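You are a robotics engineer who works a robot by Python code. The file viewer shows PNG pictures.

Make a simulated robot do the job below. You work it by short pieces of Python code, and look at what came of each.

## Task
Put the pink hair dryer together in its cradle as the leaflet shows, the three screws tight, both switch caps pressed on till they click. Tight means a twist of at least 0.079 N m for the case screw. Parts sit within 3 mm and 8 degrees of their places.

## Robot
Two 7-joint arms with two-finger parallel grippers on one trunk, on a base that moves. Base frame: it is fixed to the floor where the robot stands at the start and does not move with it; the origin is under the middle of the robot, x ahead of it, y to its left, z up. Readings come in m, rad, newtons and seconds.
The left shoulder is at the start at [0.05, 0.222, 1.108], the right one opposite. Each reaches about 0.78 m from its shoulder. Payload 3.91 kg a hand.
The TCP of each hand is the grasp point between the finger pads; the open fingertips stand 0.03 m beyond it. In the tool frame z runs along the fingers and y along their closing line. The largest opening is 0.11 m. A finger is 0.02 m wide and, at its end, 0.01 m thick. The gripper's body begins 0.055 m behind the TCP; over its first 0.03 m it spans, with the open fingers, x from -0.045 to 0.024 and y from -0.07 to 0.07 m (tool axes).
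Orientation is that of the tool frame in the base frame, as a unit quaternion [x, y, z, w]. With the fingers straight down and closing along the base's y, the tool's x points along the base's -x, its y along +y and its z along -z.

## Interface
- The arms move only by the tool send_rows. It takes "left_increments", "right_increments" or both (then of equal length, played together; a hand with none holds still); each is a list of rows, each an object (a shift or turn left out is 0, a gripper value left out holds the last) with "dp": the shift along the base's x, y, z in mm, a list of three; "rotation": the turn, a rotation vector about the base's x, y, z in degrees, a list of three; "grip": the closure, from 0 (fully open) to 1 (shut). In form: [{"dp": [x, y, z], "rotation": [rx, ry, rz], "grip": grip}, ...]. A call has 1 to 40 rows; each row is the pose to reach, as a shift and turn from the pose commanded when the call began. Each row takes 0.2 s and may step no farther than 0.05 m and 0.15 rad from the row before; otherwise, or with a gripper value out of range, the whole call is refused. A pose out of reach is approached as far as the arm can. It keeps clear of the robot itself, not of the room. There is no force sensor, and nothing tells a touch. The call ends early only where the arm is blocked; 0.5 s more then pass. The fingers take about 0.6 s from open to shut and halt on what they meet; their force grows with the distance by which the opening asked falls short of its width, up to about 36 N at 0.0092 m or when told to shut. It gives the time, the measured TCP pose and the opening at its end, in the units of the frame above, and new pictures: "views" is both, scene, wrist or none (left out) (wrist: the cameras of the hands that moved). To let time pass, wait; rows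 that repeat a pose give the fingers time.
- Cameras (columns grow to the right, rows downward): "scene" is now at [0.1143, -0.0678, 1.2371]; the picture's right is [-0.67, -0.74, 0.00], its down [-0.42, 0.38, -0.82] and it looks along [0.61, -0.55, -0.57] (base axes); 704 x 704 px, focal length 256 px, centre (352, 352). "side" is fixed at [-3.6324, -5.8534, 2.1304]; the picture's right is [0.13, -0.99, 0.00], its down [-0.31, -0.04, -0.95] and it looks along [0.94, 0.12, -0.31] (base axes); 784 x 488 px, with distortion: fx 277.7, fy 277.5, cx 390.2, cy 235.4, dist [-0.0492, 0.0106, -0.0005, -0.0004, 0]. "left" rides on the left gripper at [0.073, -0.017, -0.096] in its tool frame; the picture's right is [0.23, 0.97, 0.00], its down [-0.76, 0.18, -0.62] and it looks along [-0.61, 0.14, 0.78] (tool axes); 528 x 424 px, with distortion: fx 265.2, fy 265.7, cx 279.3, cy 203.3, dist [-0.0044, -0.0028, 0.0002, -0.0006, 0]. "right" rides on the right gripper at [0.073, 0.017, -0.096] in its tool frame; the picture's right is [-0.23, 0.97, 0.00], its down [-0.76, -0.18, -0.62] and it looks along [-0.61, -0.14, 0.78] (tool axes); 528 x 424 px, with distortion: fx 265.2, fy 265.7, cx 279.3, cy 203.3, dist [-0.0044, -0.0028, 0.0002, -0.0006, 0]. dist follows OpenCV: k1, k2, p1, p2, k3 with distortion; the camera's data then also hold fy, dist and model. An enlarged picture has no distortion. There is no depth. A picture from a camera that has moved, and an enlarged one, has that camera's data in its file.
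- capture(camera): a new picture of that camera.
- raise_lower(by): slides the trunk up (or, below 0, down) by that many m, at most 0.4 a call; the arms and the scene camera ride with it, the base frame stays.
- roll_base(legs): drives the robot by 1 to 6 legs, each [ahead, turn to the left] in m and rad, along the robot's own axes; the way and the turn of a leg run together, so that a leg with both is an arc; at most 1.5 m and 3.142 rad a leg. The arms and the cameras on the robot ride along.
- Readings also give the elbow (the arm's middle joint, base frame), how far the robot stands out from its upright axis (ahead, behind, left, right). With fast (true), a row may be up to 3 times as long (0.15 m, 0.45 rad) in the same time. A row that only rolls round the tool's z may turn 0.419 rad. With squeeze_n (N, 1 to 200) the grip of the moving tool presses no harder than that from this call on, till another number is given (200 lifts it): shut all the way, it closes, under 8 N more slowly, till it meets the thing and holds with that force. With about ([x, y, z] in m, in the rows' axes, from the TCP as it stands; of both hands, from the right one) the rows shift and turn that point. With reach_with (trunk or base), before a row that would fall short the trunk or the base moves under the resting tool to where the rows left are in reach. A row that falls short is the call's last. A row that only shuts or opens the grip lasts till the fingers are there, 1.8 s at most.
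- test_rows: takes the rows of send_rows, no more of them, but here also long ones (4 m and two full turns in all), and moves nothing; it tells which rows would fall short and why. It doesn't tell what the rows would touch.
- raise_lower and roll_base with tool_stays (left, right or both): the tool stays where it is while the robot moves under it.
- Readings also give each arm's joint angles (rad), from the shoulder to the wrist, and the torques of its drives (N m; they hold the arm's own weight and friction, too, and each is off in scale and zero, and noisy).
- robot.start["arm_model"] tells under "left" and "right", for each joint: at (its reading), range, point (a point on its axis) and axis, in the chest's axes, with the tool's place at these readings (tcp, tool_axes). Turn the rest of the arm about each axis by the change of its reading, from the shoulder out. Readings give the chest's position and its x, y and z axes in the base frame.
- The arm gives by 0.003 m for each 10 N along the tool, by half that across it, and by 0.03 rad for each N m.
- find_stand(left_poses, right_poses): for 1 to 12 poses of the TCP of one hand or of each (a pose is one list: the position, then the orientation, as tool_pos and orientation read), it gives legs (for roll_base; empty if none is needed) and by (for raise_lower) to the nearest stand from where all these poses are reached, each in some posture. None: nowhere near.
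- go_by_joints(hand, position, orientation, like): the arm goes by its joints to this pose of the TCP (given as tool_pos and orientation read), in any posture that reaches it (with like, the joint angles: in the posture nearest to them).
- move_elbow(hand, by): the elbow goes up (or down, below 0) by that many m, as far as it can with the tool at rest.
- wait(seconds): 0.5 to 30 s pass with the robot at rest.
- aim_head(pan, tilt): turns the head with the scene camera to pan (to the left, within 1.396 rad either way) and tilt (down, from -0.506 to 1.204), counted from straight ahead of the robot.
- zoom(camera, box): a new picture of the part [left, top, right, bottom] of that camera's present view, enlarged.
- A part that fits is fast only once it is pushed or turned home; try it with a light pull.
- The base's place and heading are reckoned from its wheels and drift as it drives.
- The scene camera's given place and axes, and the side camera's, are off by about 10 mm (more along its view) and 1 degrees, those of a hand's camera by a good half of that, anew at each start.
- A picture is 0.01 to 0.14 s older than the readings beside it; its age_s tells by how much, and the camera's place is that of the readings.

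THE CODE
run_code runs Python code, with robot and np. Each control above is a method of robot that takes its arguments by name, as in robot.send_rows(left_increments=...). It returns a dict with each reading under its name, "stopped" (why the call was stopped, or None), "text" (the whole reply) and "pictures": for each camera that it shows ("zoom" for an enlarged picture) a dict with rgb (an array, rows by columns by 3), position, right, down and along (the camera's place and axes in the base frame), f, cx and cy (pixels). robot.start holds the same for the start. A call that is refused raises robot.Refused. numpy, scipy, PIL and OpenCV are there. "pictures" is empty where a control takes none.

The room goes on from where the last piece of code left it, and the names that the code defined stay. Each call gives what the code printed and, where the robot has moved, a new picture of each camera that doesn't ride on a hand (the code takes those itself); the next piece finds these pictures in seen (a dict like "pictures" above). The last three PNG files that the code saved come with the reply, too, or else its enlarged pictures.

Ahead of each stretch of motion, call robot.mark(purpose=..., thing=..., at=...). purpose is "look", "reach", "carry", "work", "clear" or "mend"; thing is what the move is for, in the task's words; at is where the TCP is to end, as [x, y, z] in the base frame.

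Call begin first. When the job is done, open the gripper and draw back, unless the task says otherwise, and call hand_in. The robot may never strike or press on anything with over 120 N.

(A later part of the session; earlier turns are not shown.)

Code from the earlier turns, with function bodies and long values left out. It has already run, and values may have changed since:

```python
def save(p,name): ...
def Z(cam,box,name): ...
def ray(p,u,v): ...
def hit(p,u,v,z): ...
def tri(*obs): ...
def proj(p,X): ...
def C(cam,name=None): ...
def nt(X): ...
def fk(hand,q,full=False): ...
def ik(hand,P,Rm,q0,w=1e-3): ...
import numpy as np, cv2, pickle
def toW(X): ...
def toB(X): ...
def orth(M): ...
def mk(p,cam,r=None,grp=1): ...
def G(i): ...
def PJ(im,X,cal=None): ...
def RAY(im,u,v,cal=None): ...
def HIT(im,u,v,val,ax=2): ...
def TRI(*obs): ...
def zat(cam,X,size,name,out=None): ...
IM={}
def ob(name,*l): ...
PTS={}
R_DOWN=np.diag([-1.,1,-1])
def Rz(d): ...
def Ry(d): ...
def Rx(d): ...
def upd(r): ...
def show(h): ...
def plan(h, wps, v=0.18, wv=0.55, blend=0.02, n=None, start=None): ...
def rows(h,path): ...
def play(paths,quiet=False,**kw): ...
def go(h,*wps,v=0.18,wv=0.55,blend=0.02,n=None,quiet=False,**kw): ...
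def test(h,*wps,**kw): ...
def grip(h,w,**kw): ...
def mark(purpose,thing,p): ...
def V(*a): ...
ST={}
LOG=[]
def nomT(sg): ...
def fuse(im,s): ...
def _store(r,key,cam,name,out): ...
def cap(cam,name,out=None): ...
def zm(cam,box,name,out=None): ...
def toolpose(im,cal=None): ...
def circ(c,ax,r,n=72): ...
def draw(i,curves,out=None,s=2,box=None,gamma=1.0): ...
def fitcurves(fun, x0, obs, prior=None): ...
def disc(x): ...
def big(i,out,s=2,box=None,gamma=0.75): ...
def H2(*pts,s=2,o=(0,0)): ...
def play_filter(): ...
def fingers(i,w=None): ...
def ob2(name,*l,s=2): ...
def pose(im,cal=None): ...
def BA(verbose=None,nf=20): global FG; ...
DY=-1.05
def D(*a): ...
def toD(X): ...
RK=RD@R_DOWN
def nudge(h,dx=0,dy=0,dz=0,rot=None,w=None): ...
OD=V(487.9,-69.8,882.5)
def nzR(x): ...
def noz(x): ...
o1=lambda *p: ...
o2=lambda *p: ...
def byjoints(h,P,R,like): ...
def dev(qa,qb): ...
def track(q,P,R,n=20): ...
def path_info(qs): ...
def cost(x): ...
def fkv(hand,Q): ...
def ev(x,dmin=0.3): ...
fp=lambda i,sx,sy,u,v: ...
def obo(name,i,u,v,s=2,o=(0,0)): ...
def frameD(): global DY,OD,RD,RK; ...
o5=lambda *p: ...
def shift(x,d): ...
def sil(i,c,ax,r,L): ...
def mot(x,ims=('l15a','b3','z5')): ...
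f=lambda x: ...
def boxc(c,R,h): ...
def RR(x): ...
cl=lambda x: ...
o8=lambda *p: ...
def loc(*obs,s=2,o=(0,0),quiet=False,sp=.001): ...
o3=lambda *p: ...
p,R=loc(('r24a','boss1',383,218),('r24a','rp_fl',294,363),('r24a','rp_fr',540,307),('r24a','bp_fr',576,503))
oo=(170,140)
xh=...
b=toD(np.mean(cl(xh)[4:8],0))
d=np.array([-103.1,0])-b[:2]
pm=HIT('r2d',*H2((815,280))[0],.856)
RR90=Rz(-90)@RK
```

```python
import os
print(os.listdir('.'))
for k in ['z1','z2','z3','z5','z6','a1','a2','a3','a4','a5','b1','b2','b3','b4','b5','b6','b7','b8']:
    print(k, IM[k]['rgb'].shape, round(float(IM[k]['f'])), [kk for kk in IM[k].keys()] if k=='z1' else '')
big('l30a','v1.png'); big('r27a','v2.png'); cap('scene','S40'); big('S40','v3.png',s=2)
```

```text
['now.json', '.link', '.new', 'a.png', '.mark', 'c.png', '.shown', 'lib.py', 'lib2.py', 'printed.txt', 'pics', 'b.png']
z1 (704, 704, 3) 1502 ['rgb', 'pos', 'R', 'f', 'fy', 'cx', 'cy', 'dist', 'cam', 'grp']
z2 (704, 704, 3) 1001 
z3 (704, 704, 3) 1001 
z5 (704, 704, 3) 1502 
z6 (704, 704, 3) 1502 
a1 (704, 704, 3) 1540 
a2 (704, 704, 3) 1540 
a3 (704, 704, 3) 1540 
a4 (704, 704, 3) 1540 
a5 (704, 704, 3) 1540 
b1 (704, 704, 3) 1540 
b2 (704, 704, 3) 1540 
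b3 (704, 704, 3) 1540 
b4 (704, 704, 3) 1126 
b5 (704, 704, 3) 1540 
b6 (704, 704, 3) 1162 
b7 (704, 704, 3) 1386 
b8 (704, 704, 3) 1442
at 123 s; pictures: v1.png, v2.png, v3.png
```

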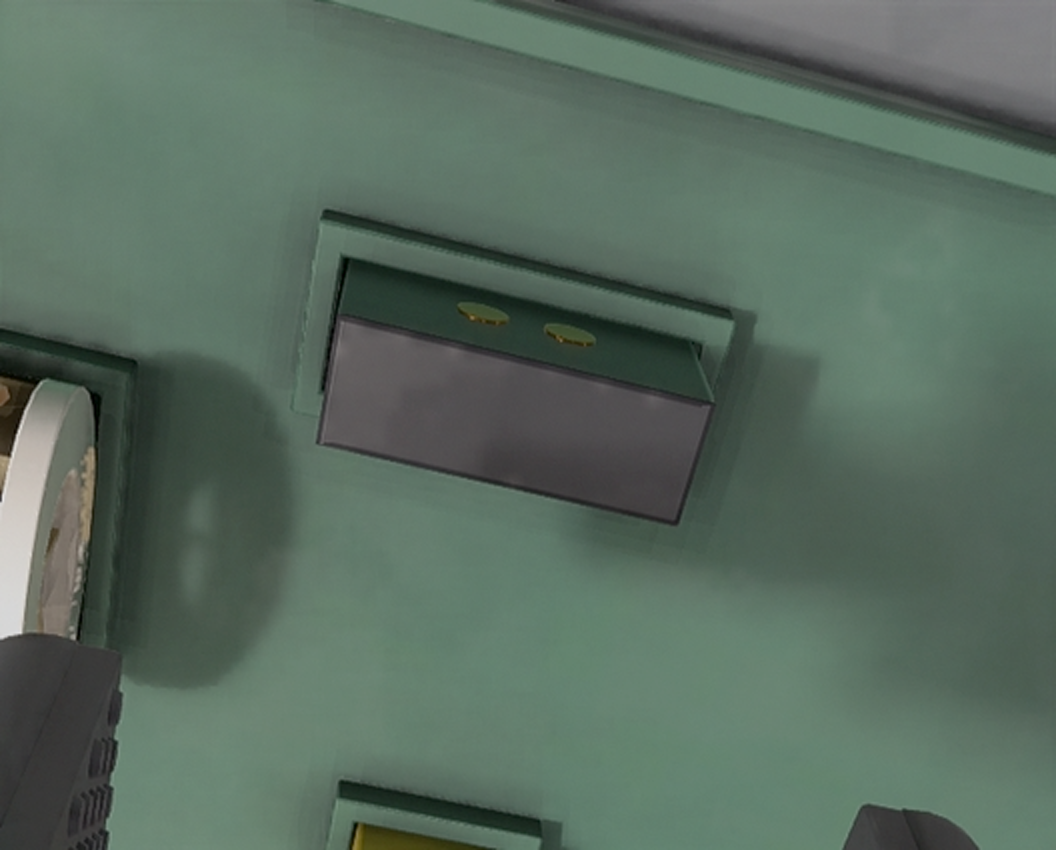

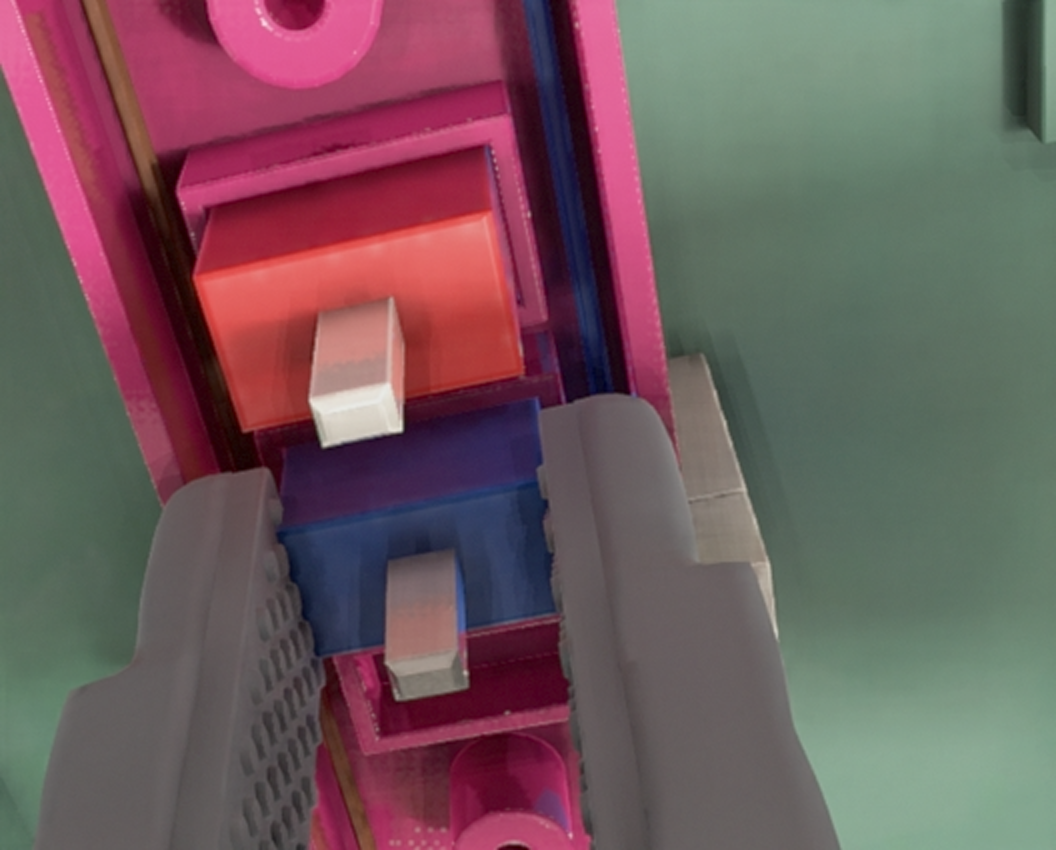

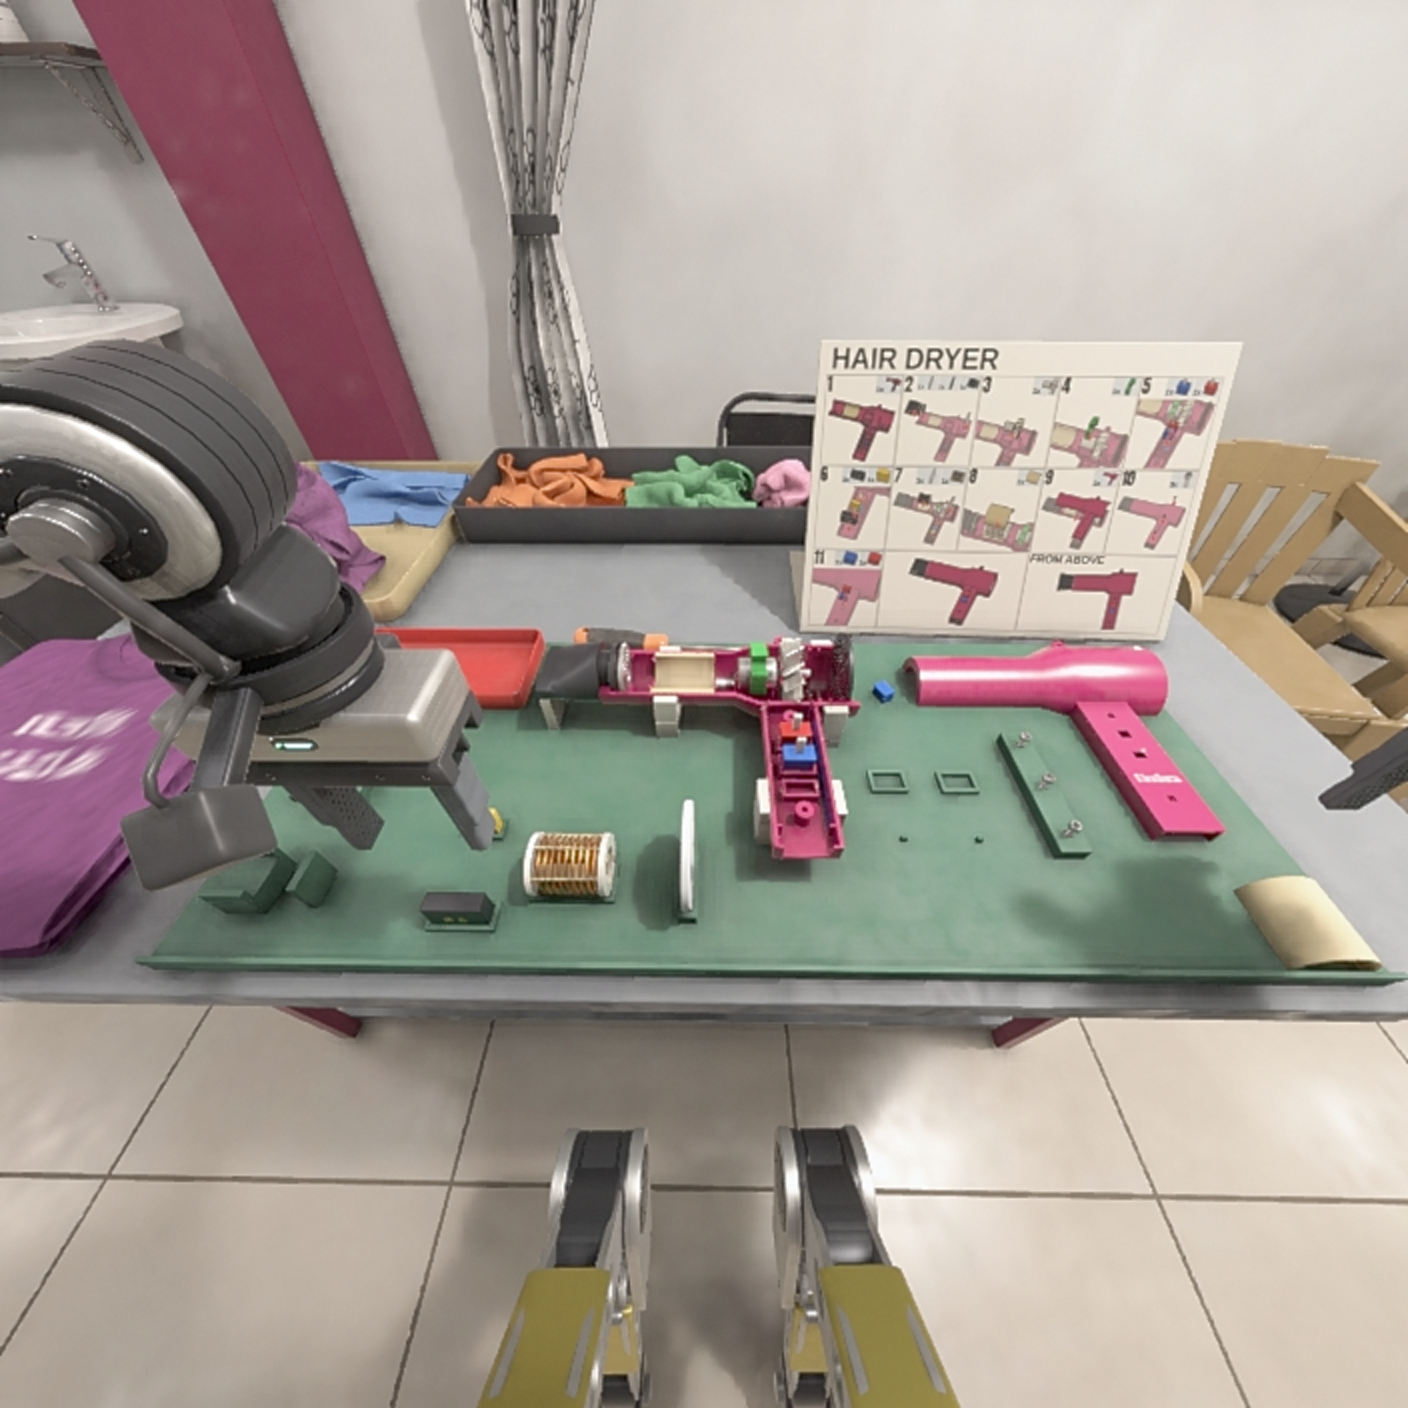

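```python
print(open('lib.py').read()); print('#########'); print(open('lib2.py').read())
zm('scene',[402,228,522,288],'lf6'); big('lf6','v1.png',s=2,gamma=1.0)
zm('scene',[360,350,450,440],'s40'); big('s40','v2.png',s=2)
```

```text
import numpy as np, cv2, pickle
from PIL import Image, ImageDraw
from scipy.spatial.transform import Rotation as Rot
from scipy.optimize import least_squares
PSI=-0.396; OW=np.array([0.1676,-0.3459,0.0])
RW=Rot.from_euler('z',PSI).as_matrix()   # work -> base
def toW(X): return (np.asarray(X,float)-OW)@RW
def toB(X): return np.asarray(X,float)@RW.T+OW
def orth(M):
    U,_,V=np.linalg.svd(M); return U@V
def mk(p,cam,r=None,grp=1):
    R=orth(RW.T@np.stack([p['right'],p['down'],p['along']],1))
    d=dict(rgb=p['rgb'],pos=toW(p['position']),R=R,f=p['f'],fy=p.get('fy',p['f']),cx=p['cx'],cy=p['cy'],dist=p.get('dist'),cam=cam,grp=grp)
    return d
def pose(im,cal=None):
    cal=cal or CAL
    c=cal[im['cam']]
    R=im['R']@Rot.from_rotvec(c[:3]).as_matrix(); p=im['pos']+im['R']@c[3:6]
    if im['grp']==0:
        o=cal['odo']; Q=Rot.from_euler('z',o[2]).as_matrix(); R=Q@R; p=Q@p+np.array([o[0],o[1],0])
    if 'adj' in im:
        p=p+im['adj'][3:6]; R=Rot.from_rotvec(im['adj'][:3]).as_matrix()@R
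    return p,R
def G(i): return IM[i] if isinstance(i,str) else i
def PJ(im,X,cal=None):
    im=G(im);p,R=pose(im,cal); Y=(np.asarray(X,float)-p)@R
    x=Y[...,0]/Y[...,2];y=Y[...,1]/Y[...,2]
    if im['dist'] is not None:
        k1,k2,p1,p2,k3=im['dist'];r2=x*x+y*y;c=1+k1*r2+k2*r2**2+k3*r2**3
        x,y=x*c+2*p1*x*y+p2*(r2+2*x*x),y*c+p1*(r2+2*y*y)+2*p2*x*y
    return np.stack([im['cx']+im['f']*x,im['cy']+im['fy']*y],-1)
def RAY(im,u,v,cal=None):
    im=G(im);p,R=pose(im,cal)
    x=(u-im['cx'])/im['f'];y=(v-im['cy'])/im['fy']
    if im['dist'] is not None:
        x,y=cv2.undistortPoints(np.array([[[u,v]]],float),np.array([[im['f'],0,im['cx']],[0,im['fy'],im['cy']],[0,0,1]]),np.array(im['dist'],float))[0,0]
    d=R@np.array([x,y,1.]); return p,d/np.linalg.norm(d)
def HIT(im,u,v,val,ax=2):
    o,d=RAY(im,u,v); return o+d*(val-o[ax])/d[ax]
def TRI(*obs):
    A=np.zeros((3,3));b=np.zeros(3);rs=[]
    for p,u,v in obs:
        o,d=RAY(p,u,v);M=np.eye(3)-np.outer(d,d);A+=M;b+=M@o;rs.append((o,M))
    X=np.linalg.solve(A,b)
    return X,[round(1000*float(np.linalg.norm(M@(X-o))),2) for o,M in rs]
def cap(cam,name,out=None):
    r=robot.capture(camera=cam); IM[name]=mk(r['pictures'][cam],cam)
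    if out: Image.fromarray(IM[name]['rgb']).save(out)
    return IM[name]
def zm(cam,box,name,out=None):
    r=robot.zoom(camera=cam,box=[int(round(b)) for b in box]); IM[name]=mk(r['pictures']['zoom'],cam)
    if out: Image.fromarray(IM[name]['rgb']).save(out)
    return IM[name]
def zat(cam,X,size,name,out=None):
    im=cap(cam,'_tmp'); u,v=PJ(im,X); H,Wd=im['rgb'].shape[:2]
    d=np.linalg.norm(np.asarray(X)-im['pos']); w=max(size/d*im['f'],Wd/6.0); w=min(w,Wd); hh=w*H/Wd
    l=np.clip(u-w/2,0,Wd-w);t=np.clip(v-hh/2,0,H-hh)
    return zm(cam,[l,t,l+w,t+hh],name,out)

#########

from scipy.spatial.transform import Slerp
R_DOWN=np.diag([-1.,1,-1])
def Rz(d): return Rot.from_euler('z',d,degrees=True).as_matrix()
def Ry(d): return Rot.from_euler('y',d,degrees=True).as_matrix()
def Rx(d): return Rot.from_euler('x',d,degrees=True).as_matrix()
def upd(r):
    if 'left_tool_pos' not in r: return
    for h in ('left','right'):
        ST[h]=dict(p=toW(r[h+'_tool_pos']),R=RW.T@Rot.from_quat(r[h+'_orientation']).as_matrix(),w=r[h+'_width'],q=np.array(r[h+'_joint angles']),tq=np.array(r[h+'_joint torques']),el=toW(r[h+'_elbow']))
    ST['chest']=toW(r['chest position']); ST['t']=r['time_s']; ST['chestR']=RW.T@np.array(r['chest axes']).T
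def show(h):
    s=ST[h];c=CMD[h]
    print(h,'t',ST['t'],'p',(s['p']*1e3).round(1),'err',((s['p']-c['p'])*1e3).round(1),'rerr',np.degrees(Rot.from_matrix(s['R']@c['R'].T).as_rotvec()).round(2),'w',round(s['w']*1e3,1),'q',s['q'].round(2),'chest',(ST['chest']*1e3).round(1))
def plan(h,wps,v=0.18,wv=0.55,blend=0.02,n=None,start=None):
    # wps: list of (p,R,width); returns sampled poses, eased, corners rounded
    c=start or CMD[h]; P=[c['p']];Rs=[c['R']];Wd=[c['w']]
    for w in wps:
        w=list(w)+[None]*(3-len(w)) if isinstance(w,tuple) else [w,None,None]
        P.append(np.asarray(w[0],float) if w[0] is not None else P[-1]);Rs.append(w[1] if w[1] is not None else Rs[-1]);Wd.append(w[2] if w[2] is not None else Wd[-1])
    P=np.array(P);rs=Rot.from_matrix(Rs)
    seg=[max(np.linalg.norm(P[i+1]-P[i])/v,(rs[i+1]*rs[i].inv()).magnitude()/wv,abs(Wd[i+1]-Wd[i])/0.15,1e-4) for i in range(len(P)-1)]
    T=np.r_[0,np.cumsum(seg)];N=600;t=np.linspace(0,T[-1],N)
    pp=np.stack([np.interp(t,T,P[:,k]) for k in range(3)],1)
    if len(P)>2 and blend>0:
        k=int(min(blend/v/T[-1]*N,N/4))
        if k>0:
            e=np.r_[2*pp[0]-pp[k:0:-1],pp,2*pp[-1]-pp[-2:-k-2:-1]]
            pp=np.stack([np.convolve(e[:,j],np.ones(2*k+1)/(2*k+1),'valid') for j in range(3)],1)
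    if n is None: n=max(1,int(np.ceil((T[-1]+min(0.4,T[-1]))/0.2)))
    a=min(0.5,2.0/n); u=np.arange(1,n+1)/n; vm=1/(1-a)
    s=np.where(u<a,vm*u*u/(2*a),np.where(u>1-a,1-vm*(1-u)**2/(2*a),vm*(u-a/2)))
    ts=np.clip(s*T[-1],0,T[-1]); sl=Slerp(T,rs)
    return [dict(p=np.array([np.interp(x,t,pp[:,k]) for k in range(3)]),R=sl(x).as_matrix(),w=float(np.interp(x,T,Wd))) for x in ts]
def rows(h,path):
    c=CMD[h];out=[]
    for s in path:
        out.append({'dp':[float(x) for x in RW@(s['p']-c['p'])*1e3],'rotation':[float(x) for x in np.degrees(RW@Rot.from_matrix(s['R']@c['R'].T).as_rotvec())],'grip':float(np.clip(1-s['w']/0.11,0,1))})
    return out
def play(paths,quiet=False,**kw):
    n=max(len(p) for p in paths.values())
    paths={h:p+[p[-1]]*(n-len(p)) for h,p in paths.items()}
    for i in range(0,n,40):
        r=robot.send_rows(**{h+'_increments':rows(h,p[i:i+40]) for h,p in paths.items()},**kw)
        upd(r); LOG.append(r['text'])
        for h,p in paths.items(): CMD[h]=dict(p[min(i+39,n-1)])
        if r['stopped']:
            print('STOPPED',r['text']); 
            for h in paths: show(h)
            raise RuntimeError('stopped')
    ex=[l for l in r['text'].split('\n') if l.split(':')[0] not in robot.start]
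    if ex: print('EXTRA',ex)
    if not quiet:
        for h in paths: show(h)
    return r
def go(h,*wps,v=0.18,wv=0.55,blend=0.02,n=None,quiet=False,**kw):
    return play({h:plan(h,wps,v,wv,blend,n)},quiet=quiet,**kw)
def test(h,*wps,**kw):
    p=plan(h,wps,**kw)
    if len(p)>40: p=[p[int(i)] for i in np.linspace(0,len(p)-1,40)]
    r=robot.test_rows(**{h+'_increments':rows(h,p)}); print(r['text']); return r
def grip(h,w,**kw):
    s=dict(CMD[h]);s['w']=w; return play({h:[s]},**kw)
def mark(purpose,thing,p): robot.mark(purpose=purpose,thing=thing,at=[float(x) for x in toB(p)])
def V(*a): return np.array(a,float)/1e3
at 123 s; pictures: v1.png, v2.png
```

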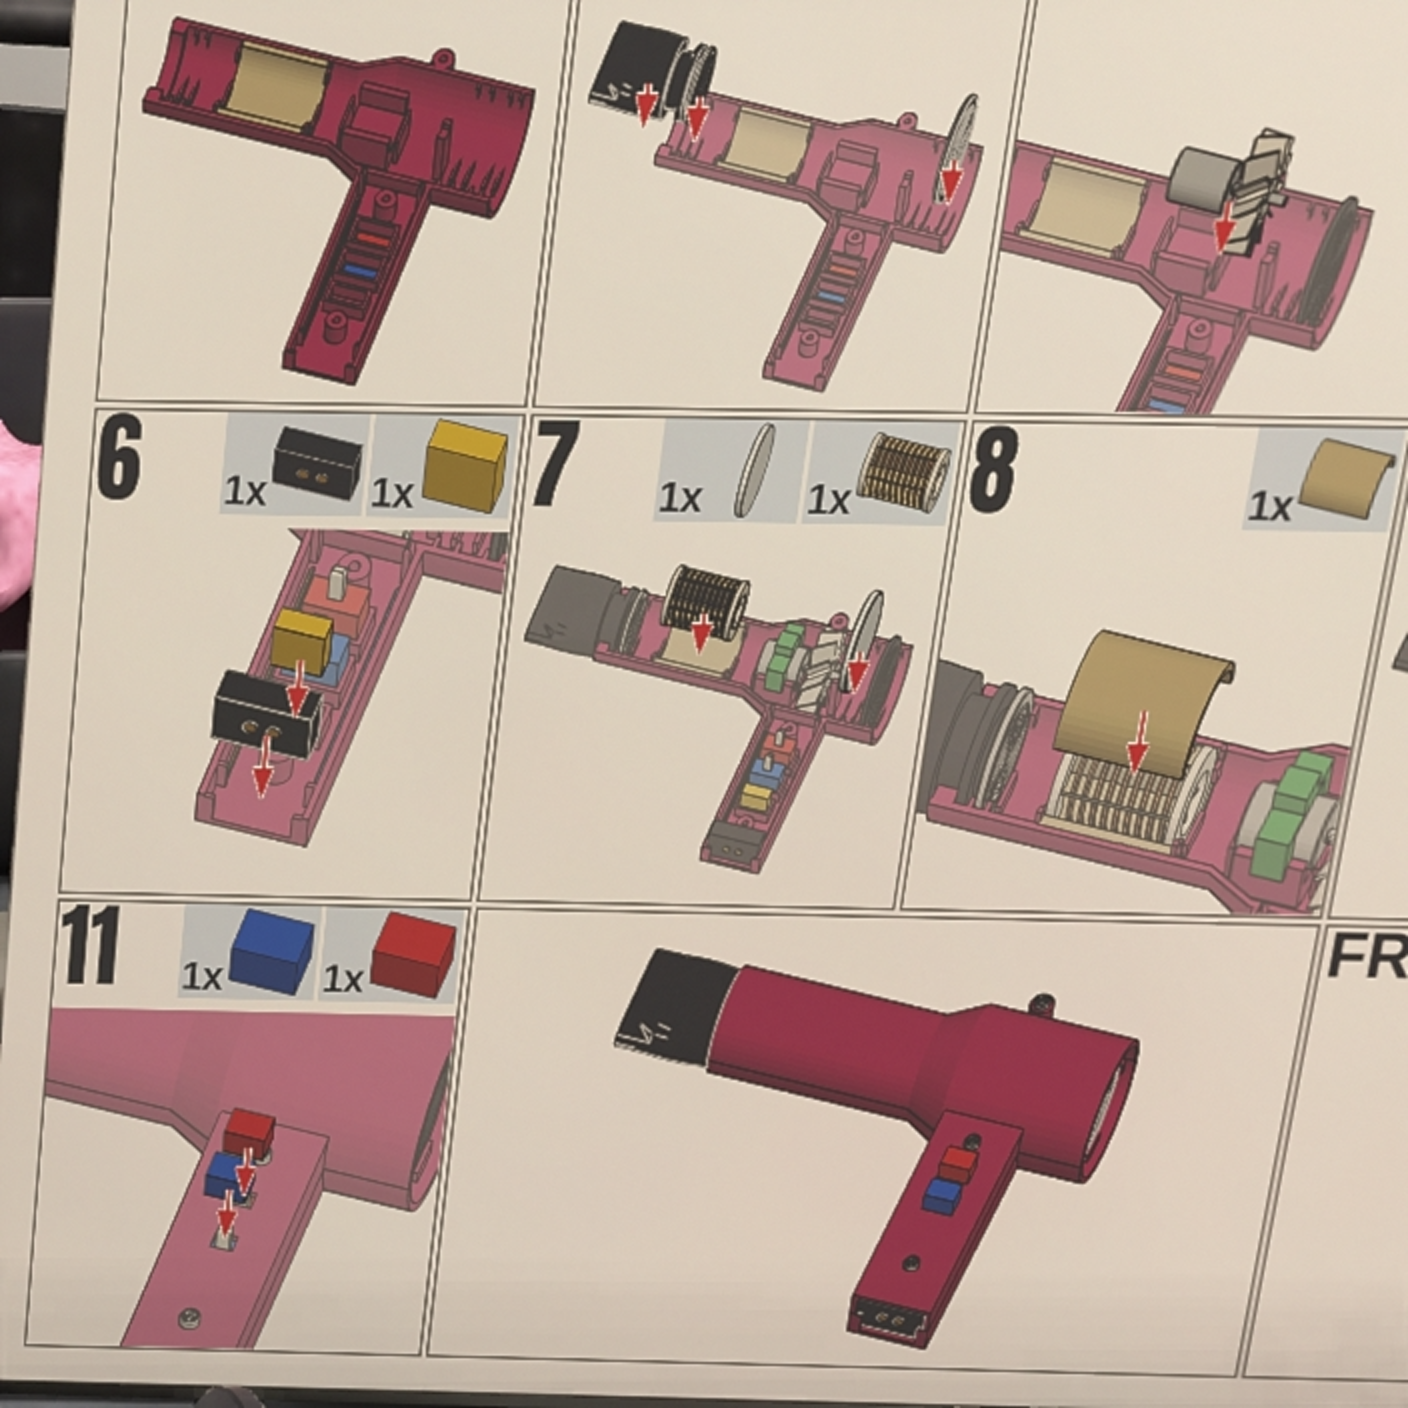

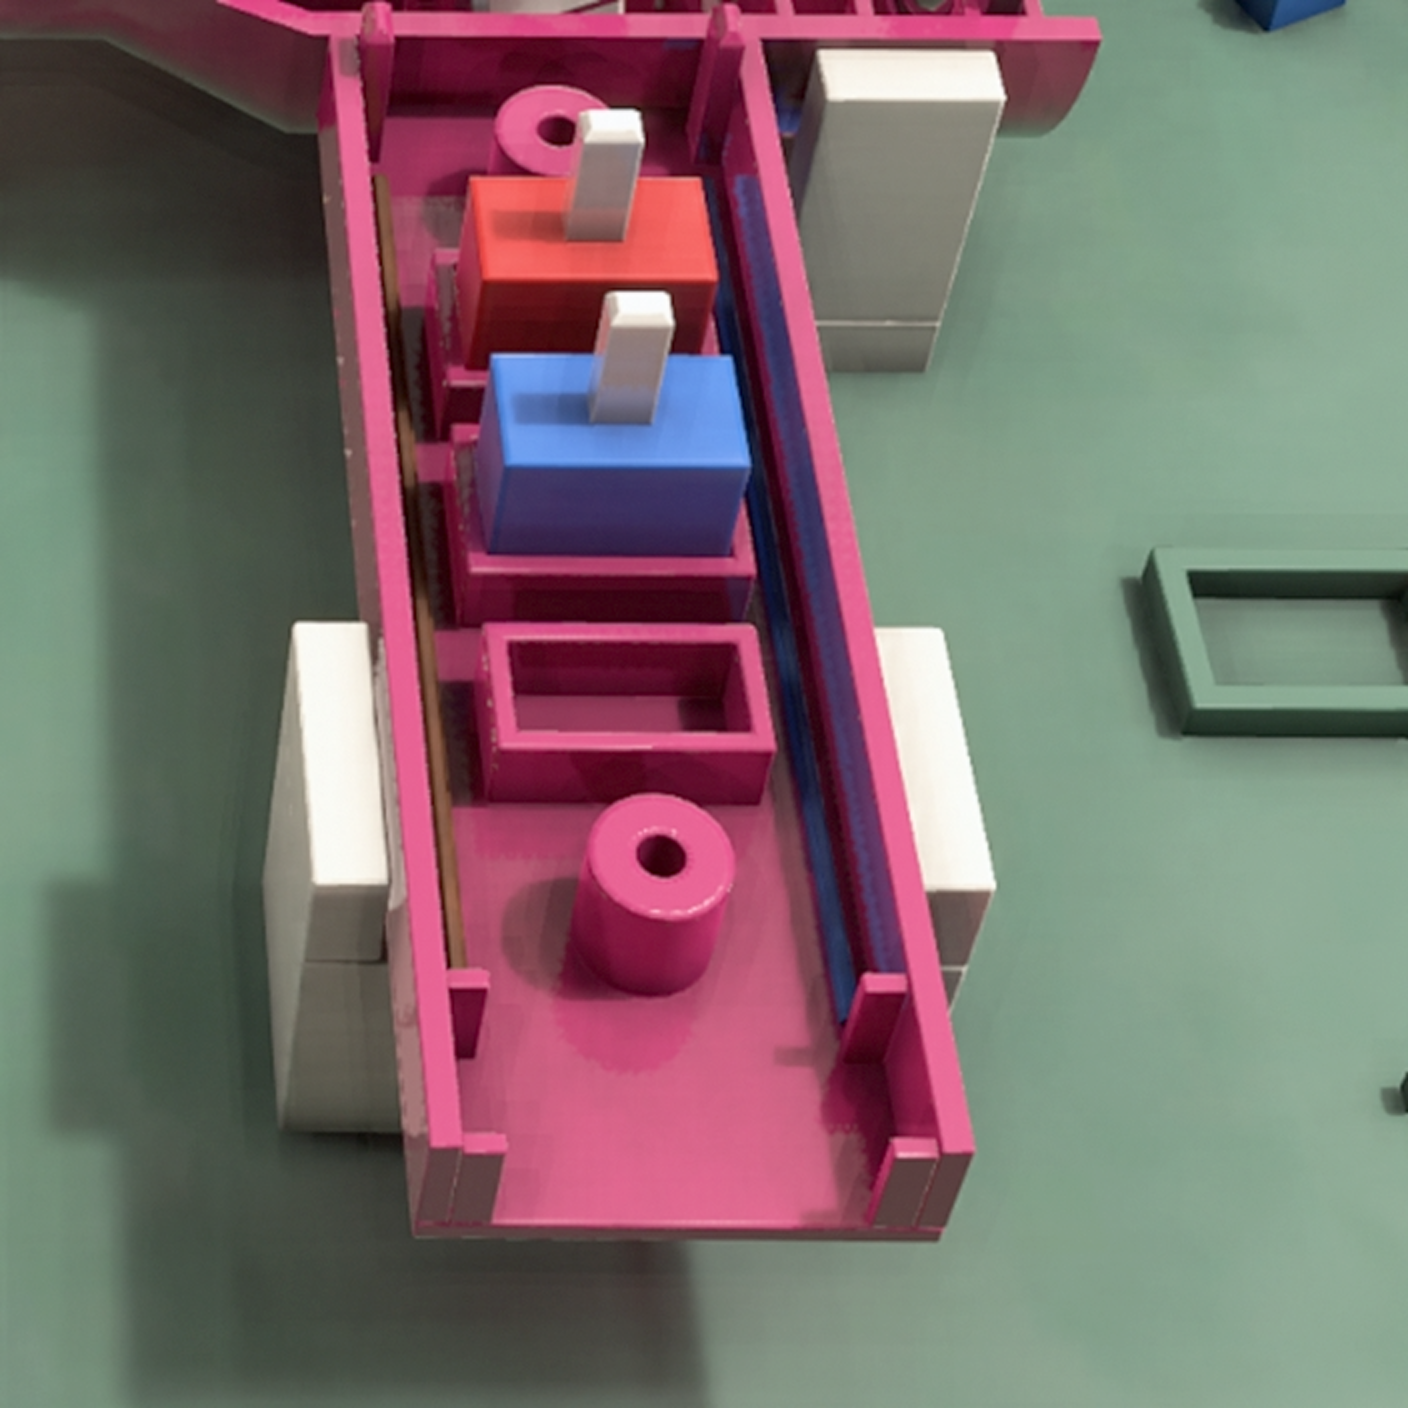

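```python
def hD(i,u,v,z,s=2,o=(0,0)):
    uu,vv=H2((u,v),s=s,o=o)[0]; return toD(HIT(i,uu,vv,D(0,0,z)[2]))
print(H2((10,20)), toD(D(1,2,3)))
for nm,(u,v),z in [('boss2',(661,855),0),('wl_o',(431,1146),0),('wl_i',(462,1146),0),('wr_i',(942,1151),0),('wr_o',(974,1151),0),
  ('fl',(488,970),-.7),('fl2',(489,985),-.7),('fr',(862,973),-.7),('fr2',(864,990),-.7),('nl',(504,1136),-.7),('nl2',(506,1150),-.7),('nr',(892,1138),-.7),('nr2',(895,1155),-.7),
  ('yp_fl',(483,623),-4.3),('yp_fr',(755,625),-4.3),('yp_nr',(774,750),-4.3),('yp_nl',(494,748),-4.3),('yi_fl',(509,641),-4.3),('yi_fr',(737,643),-4.3),('yi_nr',(751,732),-4.3),('yi_nl',(518,732),-4.3)]:
    print(nm,np.round(hD('s40',u,v,z),2))
for nm,(u,v) in dict(nr=(338,317),nl=(715,403),fl=(678,525),fr=(316,443)).items():
    uu,vv=H2((u,v))[0]; print(nm,(HIT('l30a',uu,vv,0.8585)*1e3).round(1))
zat('scene',V(283,179,850),0.07,'s41'); big('s41','v1.png')
print(toolpose('l30a'))
```

```text
[(4.75, 9.75)] [1. 2. 3.]
boss2 [-148.87   -0.49    0.  ]
wl_o [-178.94   23.46    0.  ]
wl_i [-178.92   20.73    0.  ]
wr_i [-178.96  -21.47    0.  ]
wr_o [-178.93  -24.28    0.  ]
fl [-160.82   16.67   -0.7 ]
fl2 [-162.38   16.73   -0.7 ]
fr [-160.79  -17.44   -0.7 ]
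fr2 [-162.55  -17.34   -0.7 ]
nl [-177.52   16.82   -0.7 ]
nl2 [-178.88   16.78   -0.7 ]
nr [-177.36  -17.46   -0.7 ]
nr2 [-179.01  -17.46   -0.7 ]
yp_fl [-119.49   12.93   -4.3 ]
yp_fr [-119.47  -14.01   -4.3 ]
yp_nr [-134.2   -13.79   -4.3 ]
yp_nl [-134.23   13.23   -4.3 ]
yi_fl [-121.63   10.56   -4.3 ]
yi_fr [-121.66  -11.93   -4.3 ]
yi_nr [-132.15  -11.85   -4.3 ]
yi_nl [-132.36   10.73   -4.3 ]
nr [276.4 158.  858.5]
nl [276.8 199.  858.5]
fl [290.3 198.9 858.5]
fr [289.6 157.6 858.5]
(array([0.298 , 0.1773, 0.9505]), array([[-0.9999,  0.0142,  0.0038],
       [ 0.0142,  0.9999, -0.0029],
       [-0.0038, -0.0029, -1.    ]]))
at 123 s; pictures: v1.png
```

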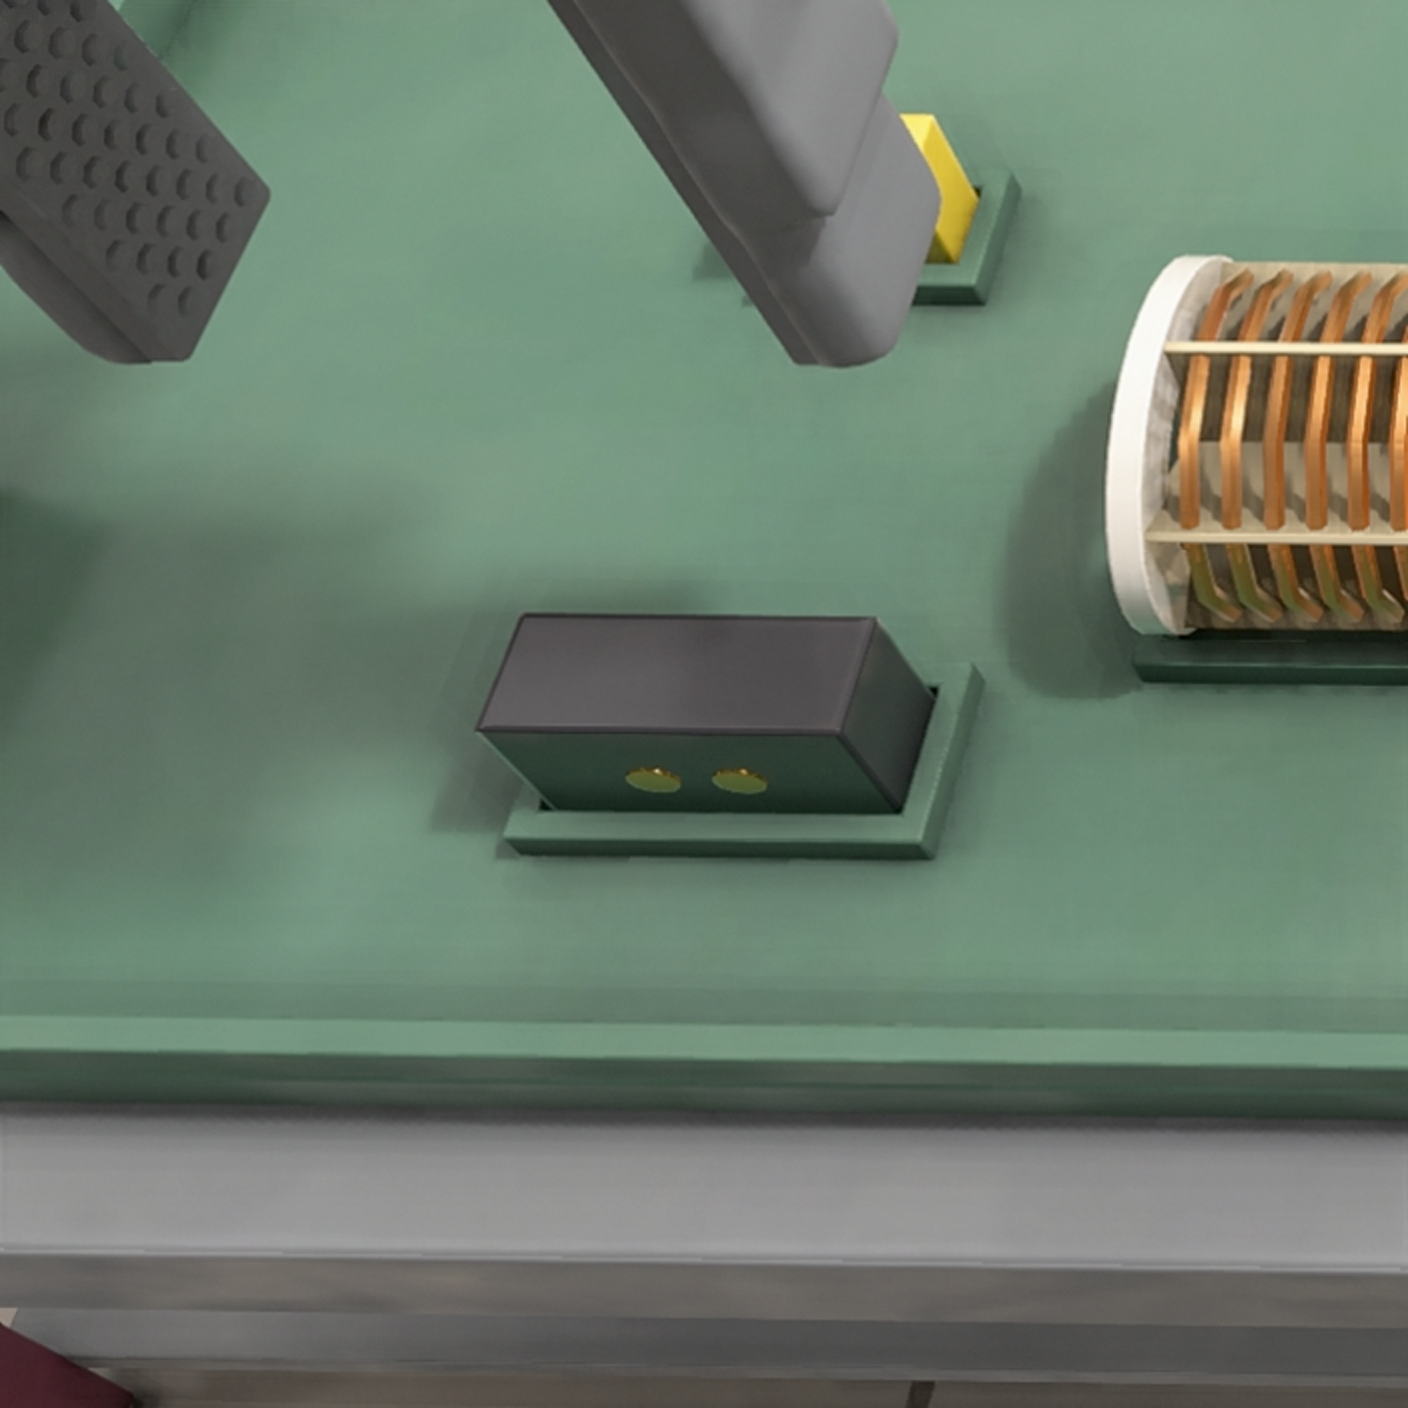

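```python
def tri2(*obs,s=2):
    return TRI(*[(i,)+tuple(H2((u,v),s=s)[0]) for i,u,v in obs])
A=dict(nr=(338,317),nl=(715,403),fl=(678,525),fr=(316,443)); B=dict(fl=(522,613),fr=(877,617),nr=(840,735),nl=(476,732))
T={}
for k in A:
    X,e=tri2(('l30a',)+A[k],('s41',)+B[k]); T[k]=X; print(k,(X*1e3).round(1),e)
c=np.mean(list(T.values()),0); print(c*1e3, np.degrees(np.arctan2(-(T['fl']+T['nl']-T['fr']-T['nr'])[0],(T['fl']+T['nl']-T['fr']-T['nr'])[1])))
x=np.r_[0,0,0,0,0,0,0.007,0.02,0.026]
try:
    print([np.round(a*1e3,1).tolist() for a in cl(x)[:8]])
except Exception as e: print(e)
print(LOG[-1])
```

```text
nr [276.1 158.1 858.6] [0.31, 0.31]
nl [276.5 199.  859. ] [0.15, 0.15]
fl [290.  198.7 859.3] [0.06, 0.06]
fr [289.3 157.7 859.1] [0.14, 0.14]
[282.956  178.3714 859.0037] -0.8213375307392718
(x)
[[0.0, 0.0, 0.0], [0.0, -0.0, 0.0], [-0.0, -0.0, 0.0], [-0.0, 0.0, 0.0], [0.0, 0.0, -0.0], [0.0, -0.0, -0.0], [-0.0, -0.0, -0.0], [-0.0, 0.0, -0.0]]
time_s: 122.7
left_tool_pos: [0.511, -0.2976, 0.9504]
left_orientation: [0.204, 0.979, -0.002, 0.002]
left_width: 0.0601
left_joint angles: [1.787, 0.977, -1.658, 2.386, -1.424, 1.543, -1.756]
left_joint torques: [7.74, -1.52, 4.28, -0.93, 0.0, -0.06, -0.06]
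left_elbow: [0.5568, -0.0142, 1.1457]
right_tool_pos: [0.2595, -0.825, 0.9457]
right_orientation: [0.837, 0.547, 0.002, 0.0]
right_width: 0.0851
right_joint angles: [1.794, 1.796, -1.648, 2.253, -1.518, 1.709, -1.089]
right_joint torques: [3.28, -1.89, 5.1, -0.47, 0.03, 0.04, 0.01]
right_elbow: [-0.0228, -0.8248, 1.0936]
right joints allow a turn about the tool's z of: [4.014, -1.92]
trunk travel left (down, up): [-0.35, 0.132]
robot x, y, heading: [0.1716, -0.3423, -0.395]
stands out: [0.343, 0.293, 0.518, 0.577]
chest position: [0.1687, -0.3454, 1.1068]
chest axes: [[0.9227, -0.3855, 0.0], [0.3855, 0.9227, 0.0], [0.0, 0.0, 1.0]]
head pan, tilt: [0.0, 0.801]
at 123 s; pictures: none, as the robot has not moved
```

```python
Rt=Rz(-0.8)@R_DOWN
P=V(282.5,178.8,879.5)
mark('reach','terminal block',P)
go('left',(V(282.5,178.8,905),Rt,0.054),(P,Rt,0.054),v=0.09)
zat('left',V(283,178.4,859),0.07,'l31a'); big('l31a','v1.png')
print(toolpose('l31a')[0]*1e3)
```

```text
left t 125.1 p [283.2 178.7 879.5] err [ 0.7 -0.1  0. ] rerr [-0.18 -0.27 -0.16] w 54.2 q [ 1.61  0.98 -1.78  2.44 -1.7   1.44 -1.7 ] chest [   0.8    0.9 1106.8]
[282.5827 178.3279 879.8374]
at 125 s; pictures: scene, side, v1.png
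```

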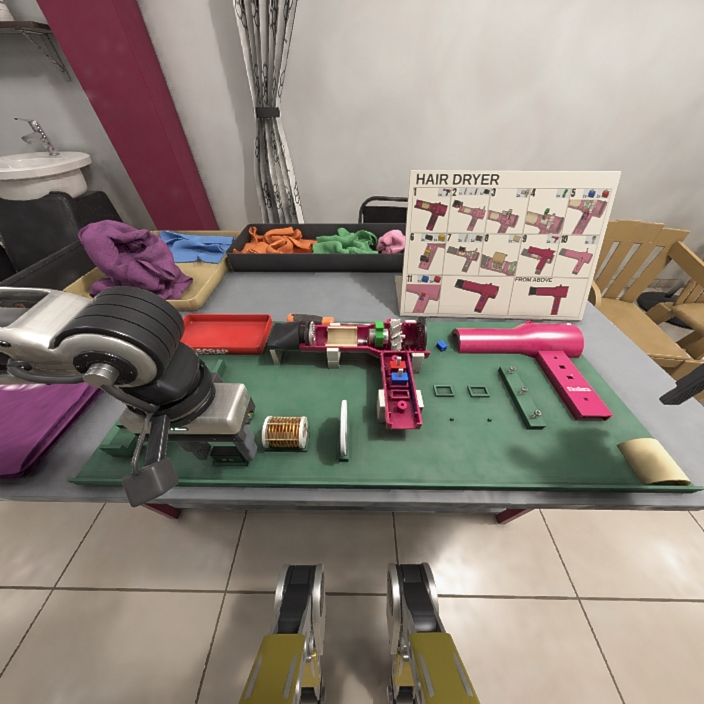

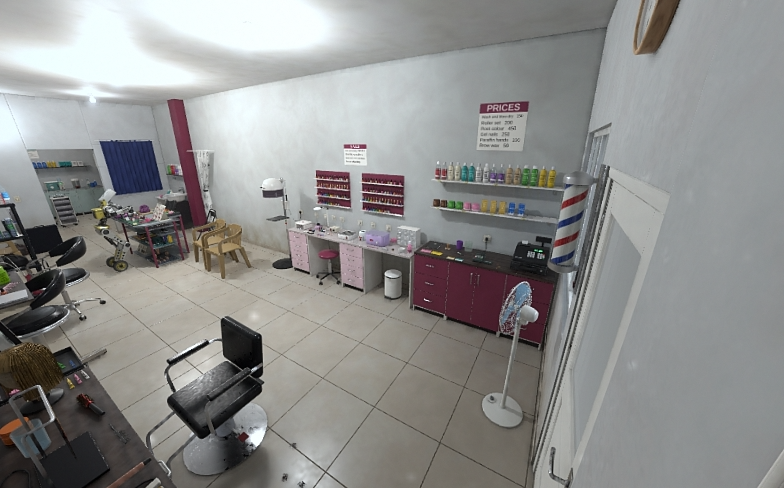

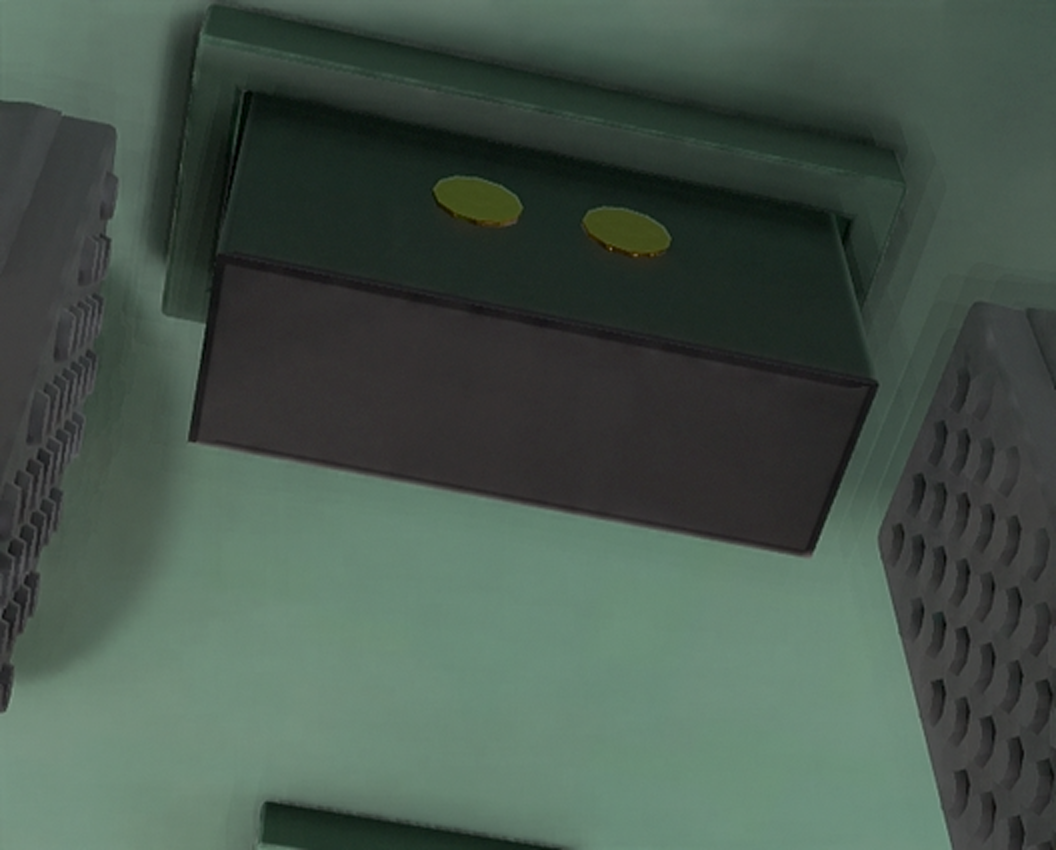

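```python
grip('left',0.0,squeeze_n=25)
zat('left',V(283,178.4,859),0.07,'l31b')
mark('carry','terminal block',D(-169,0,33.8))
go('left',(V(282.5,178.8,900),Rt),(V(286,150,970),Rt),(V(312,-40,972),RK),(D(-169.3,0,56),RK),v=0.2)
zat('left',D(-165,0,10),0.085,'l32a'); zm('scene',[360,350,450,440],'s42')
big('l31b','v1.png'); big('l32a','v2.png'); big('s42','v3.png')
```

```text
left t 125.9 p [283.2 178.7 879.5] err [ 0.7 -0.1  0. ] rerr [-0.09 -0.13  0.17] w 40.0 q [ 1.61  0.99 -1.78  2.44 -1.7   1.44 -1.69] chest [   0.8    0.9 1106.8]
left t 128.5 p [318.  -67.3 936.3] err [-0.9 -0.9 -1.1] rerr [0.2  0.16 0.  ] w 40.0 q [ 1.74  0.05 -1.66  1.79 -1.42  1.46 -1.43] chest [  -0.2    0.6 1106.5]
at 128 s; pictures: scene, side, v1.png, v2.png, v3.png
```

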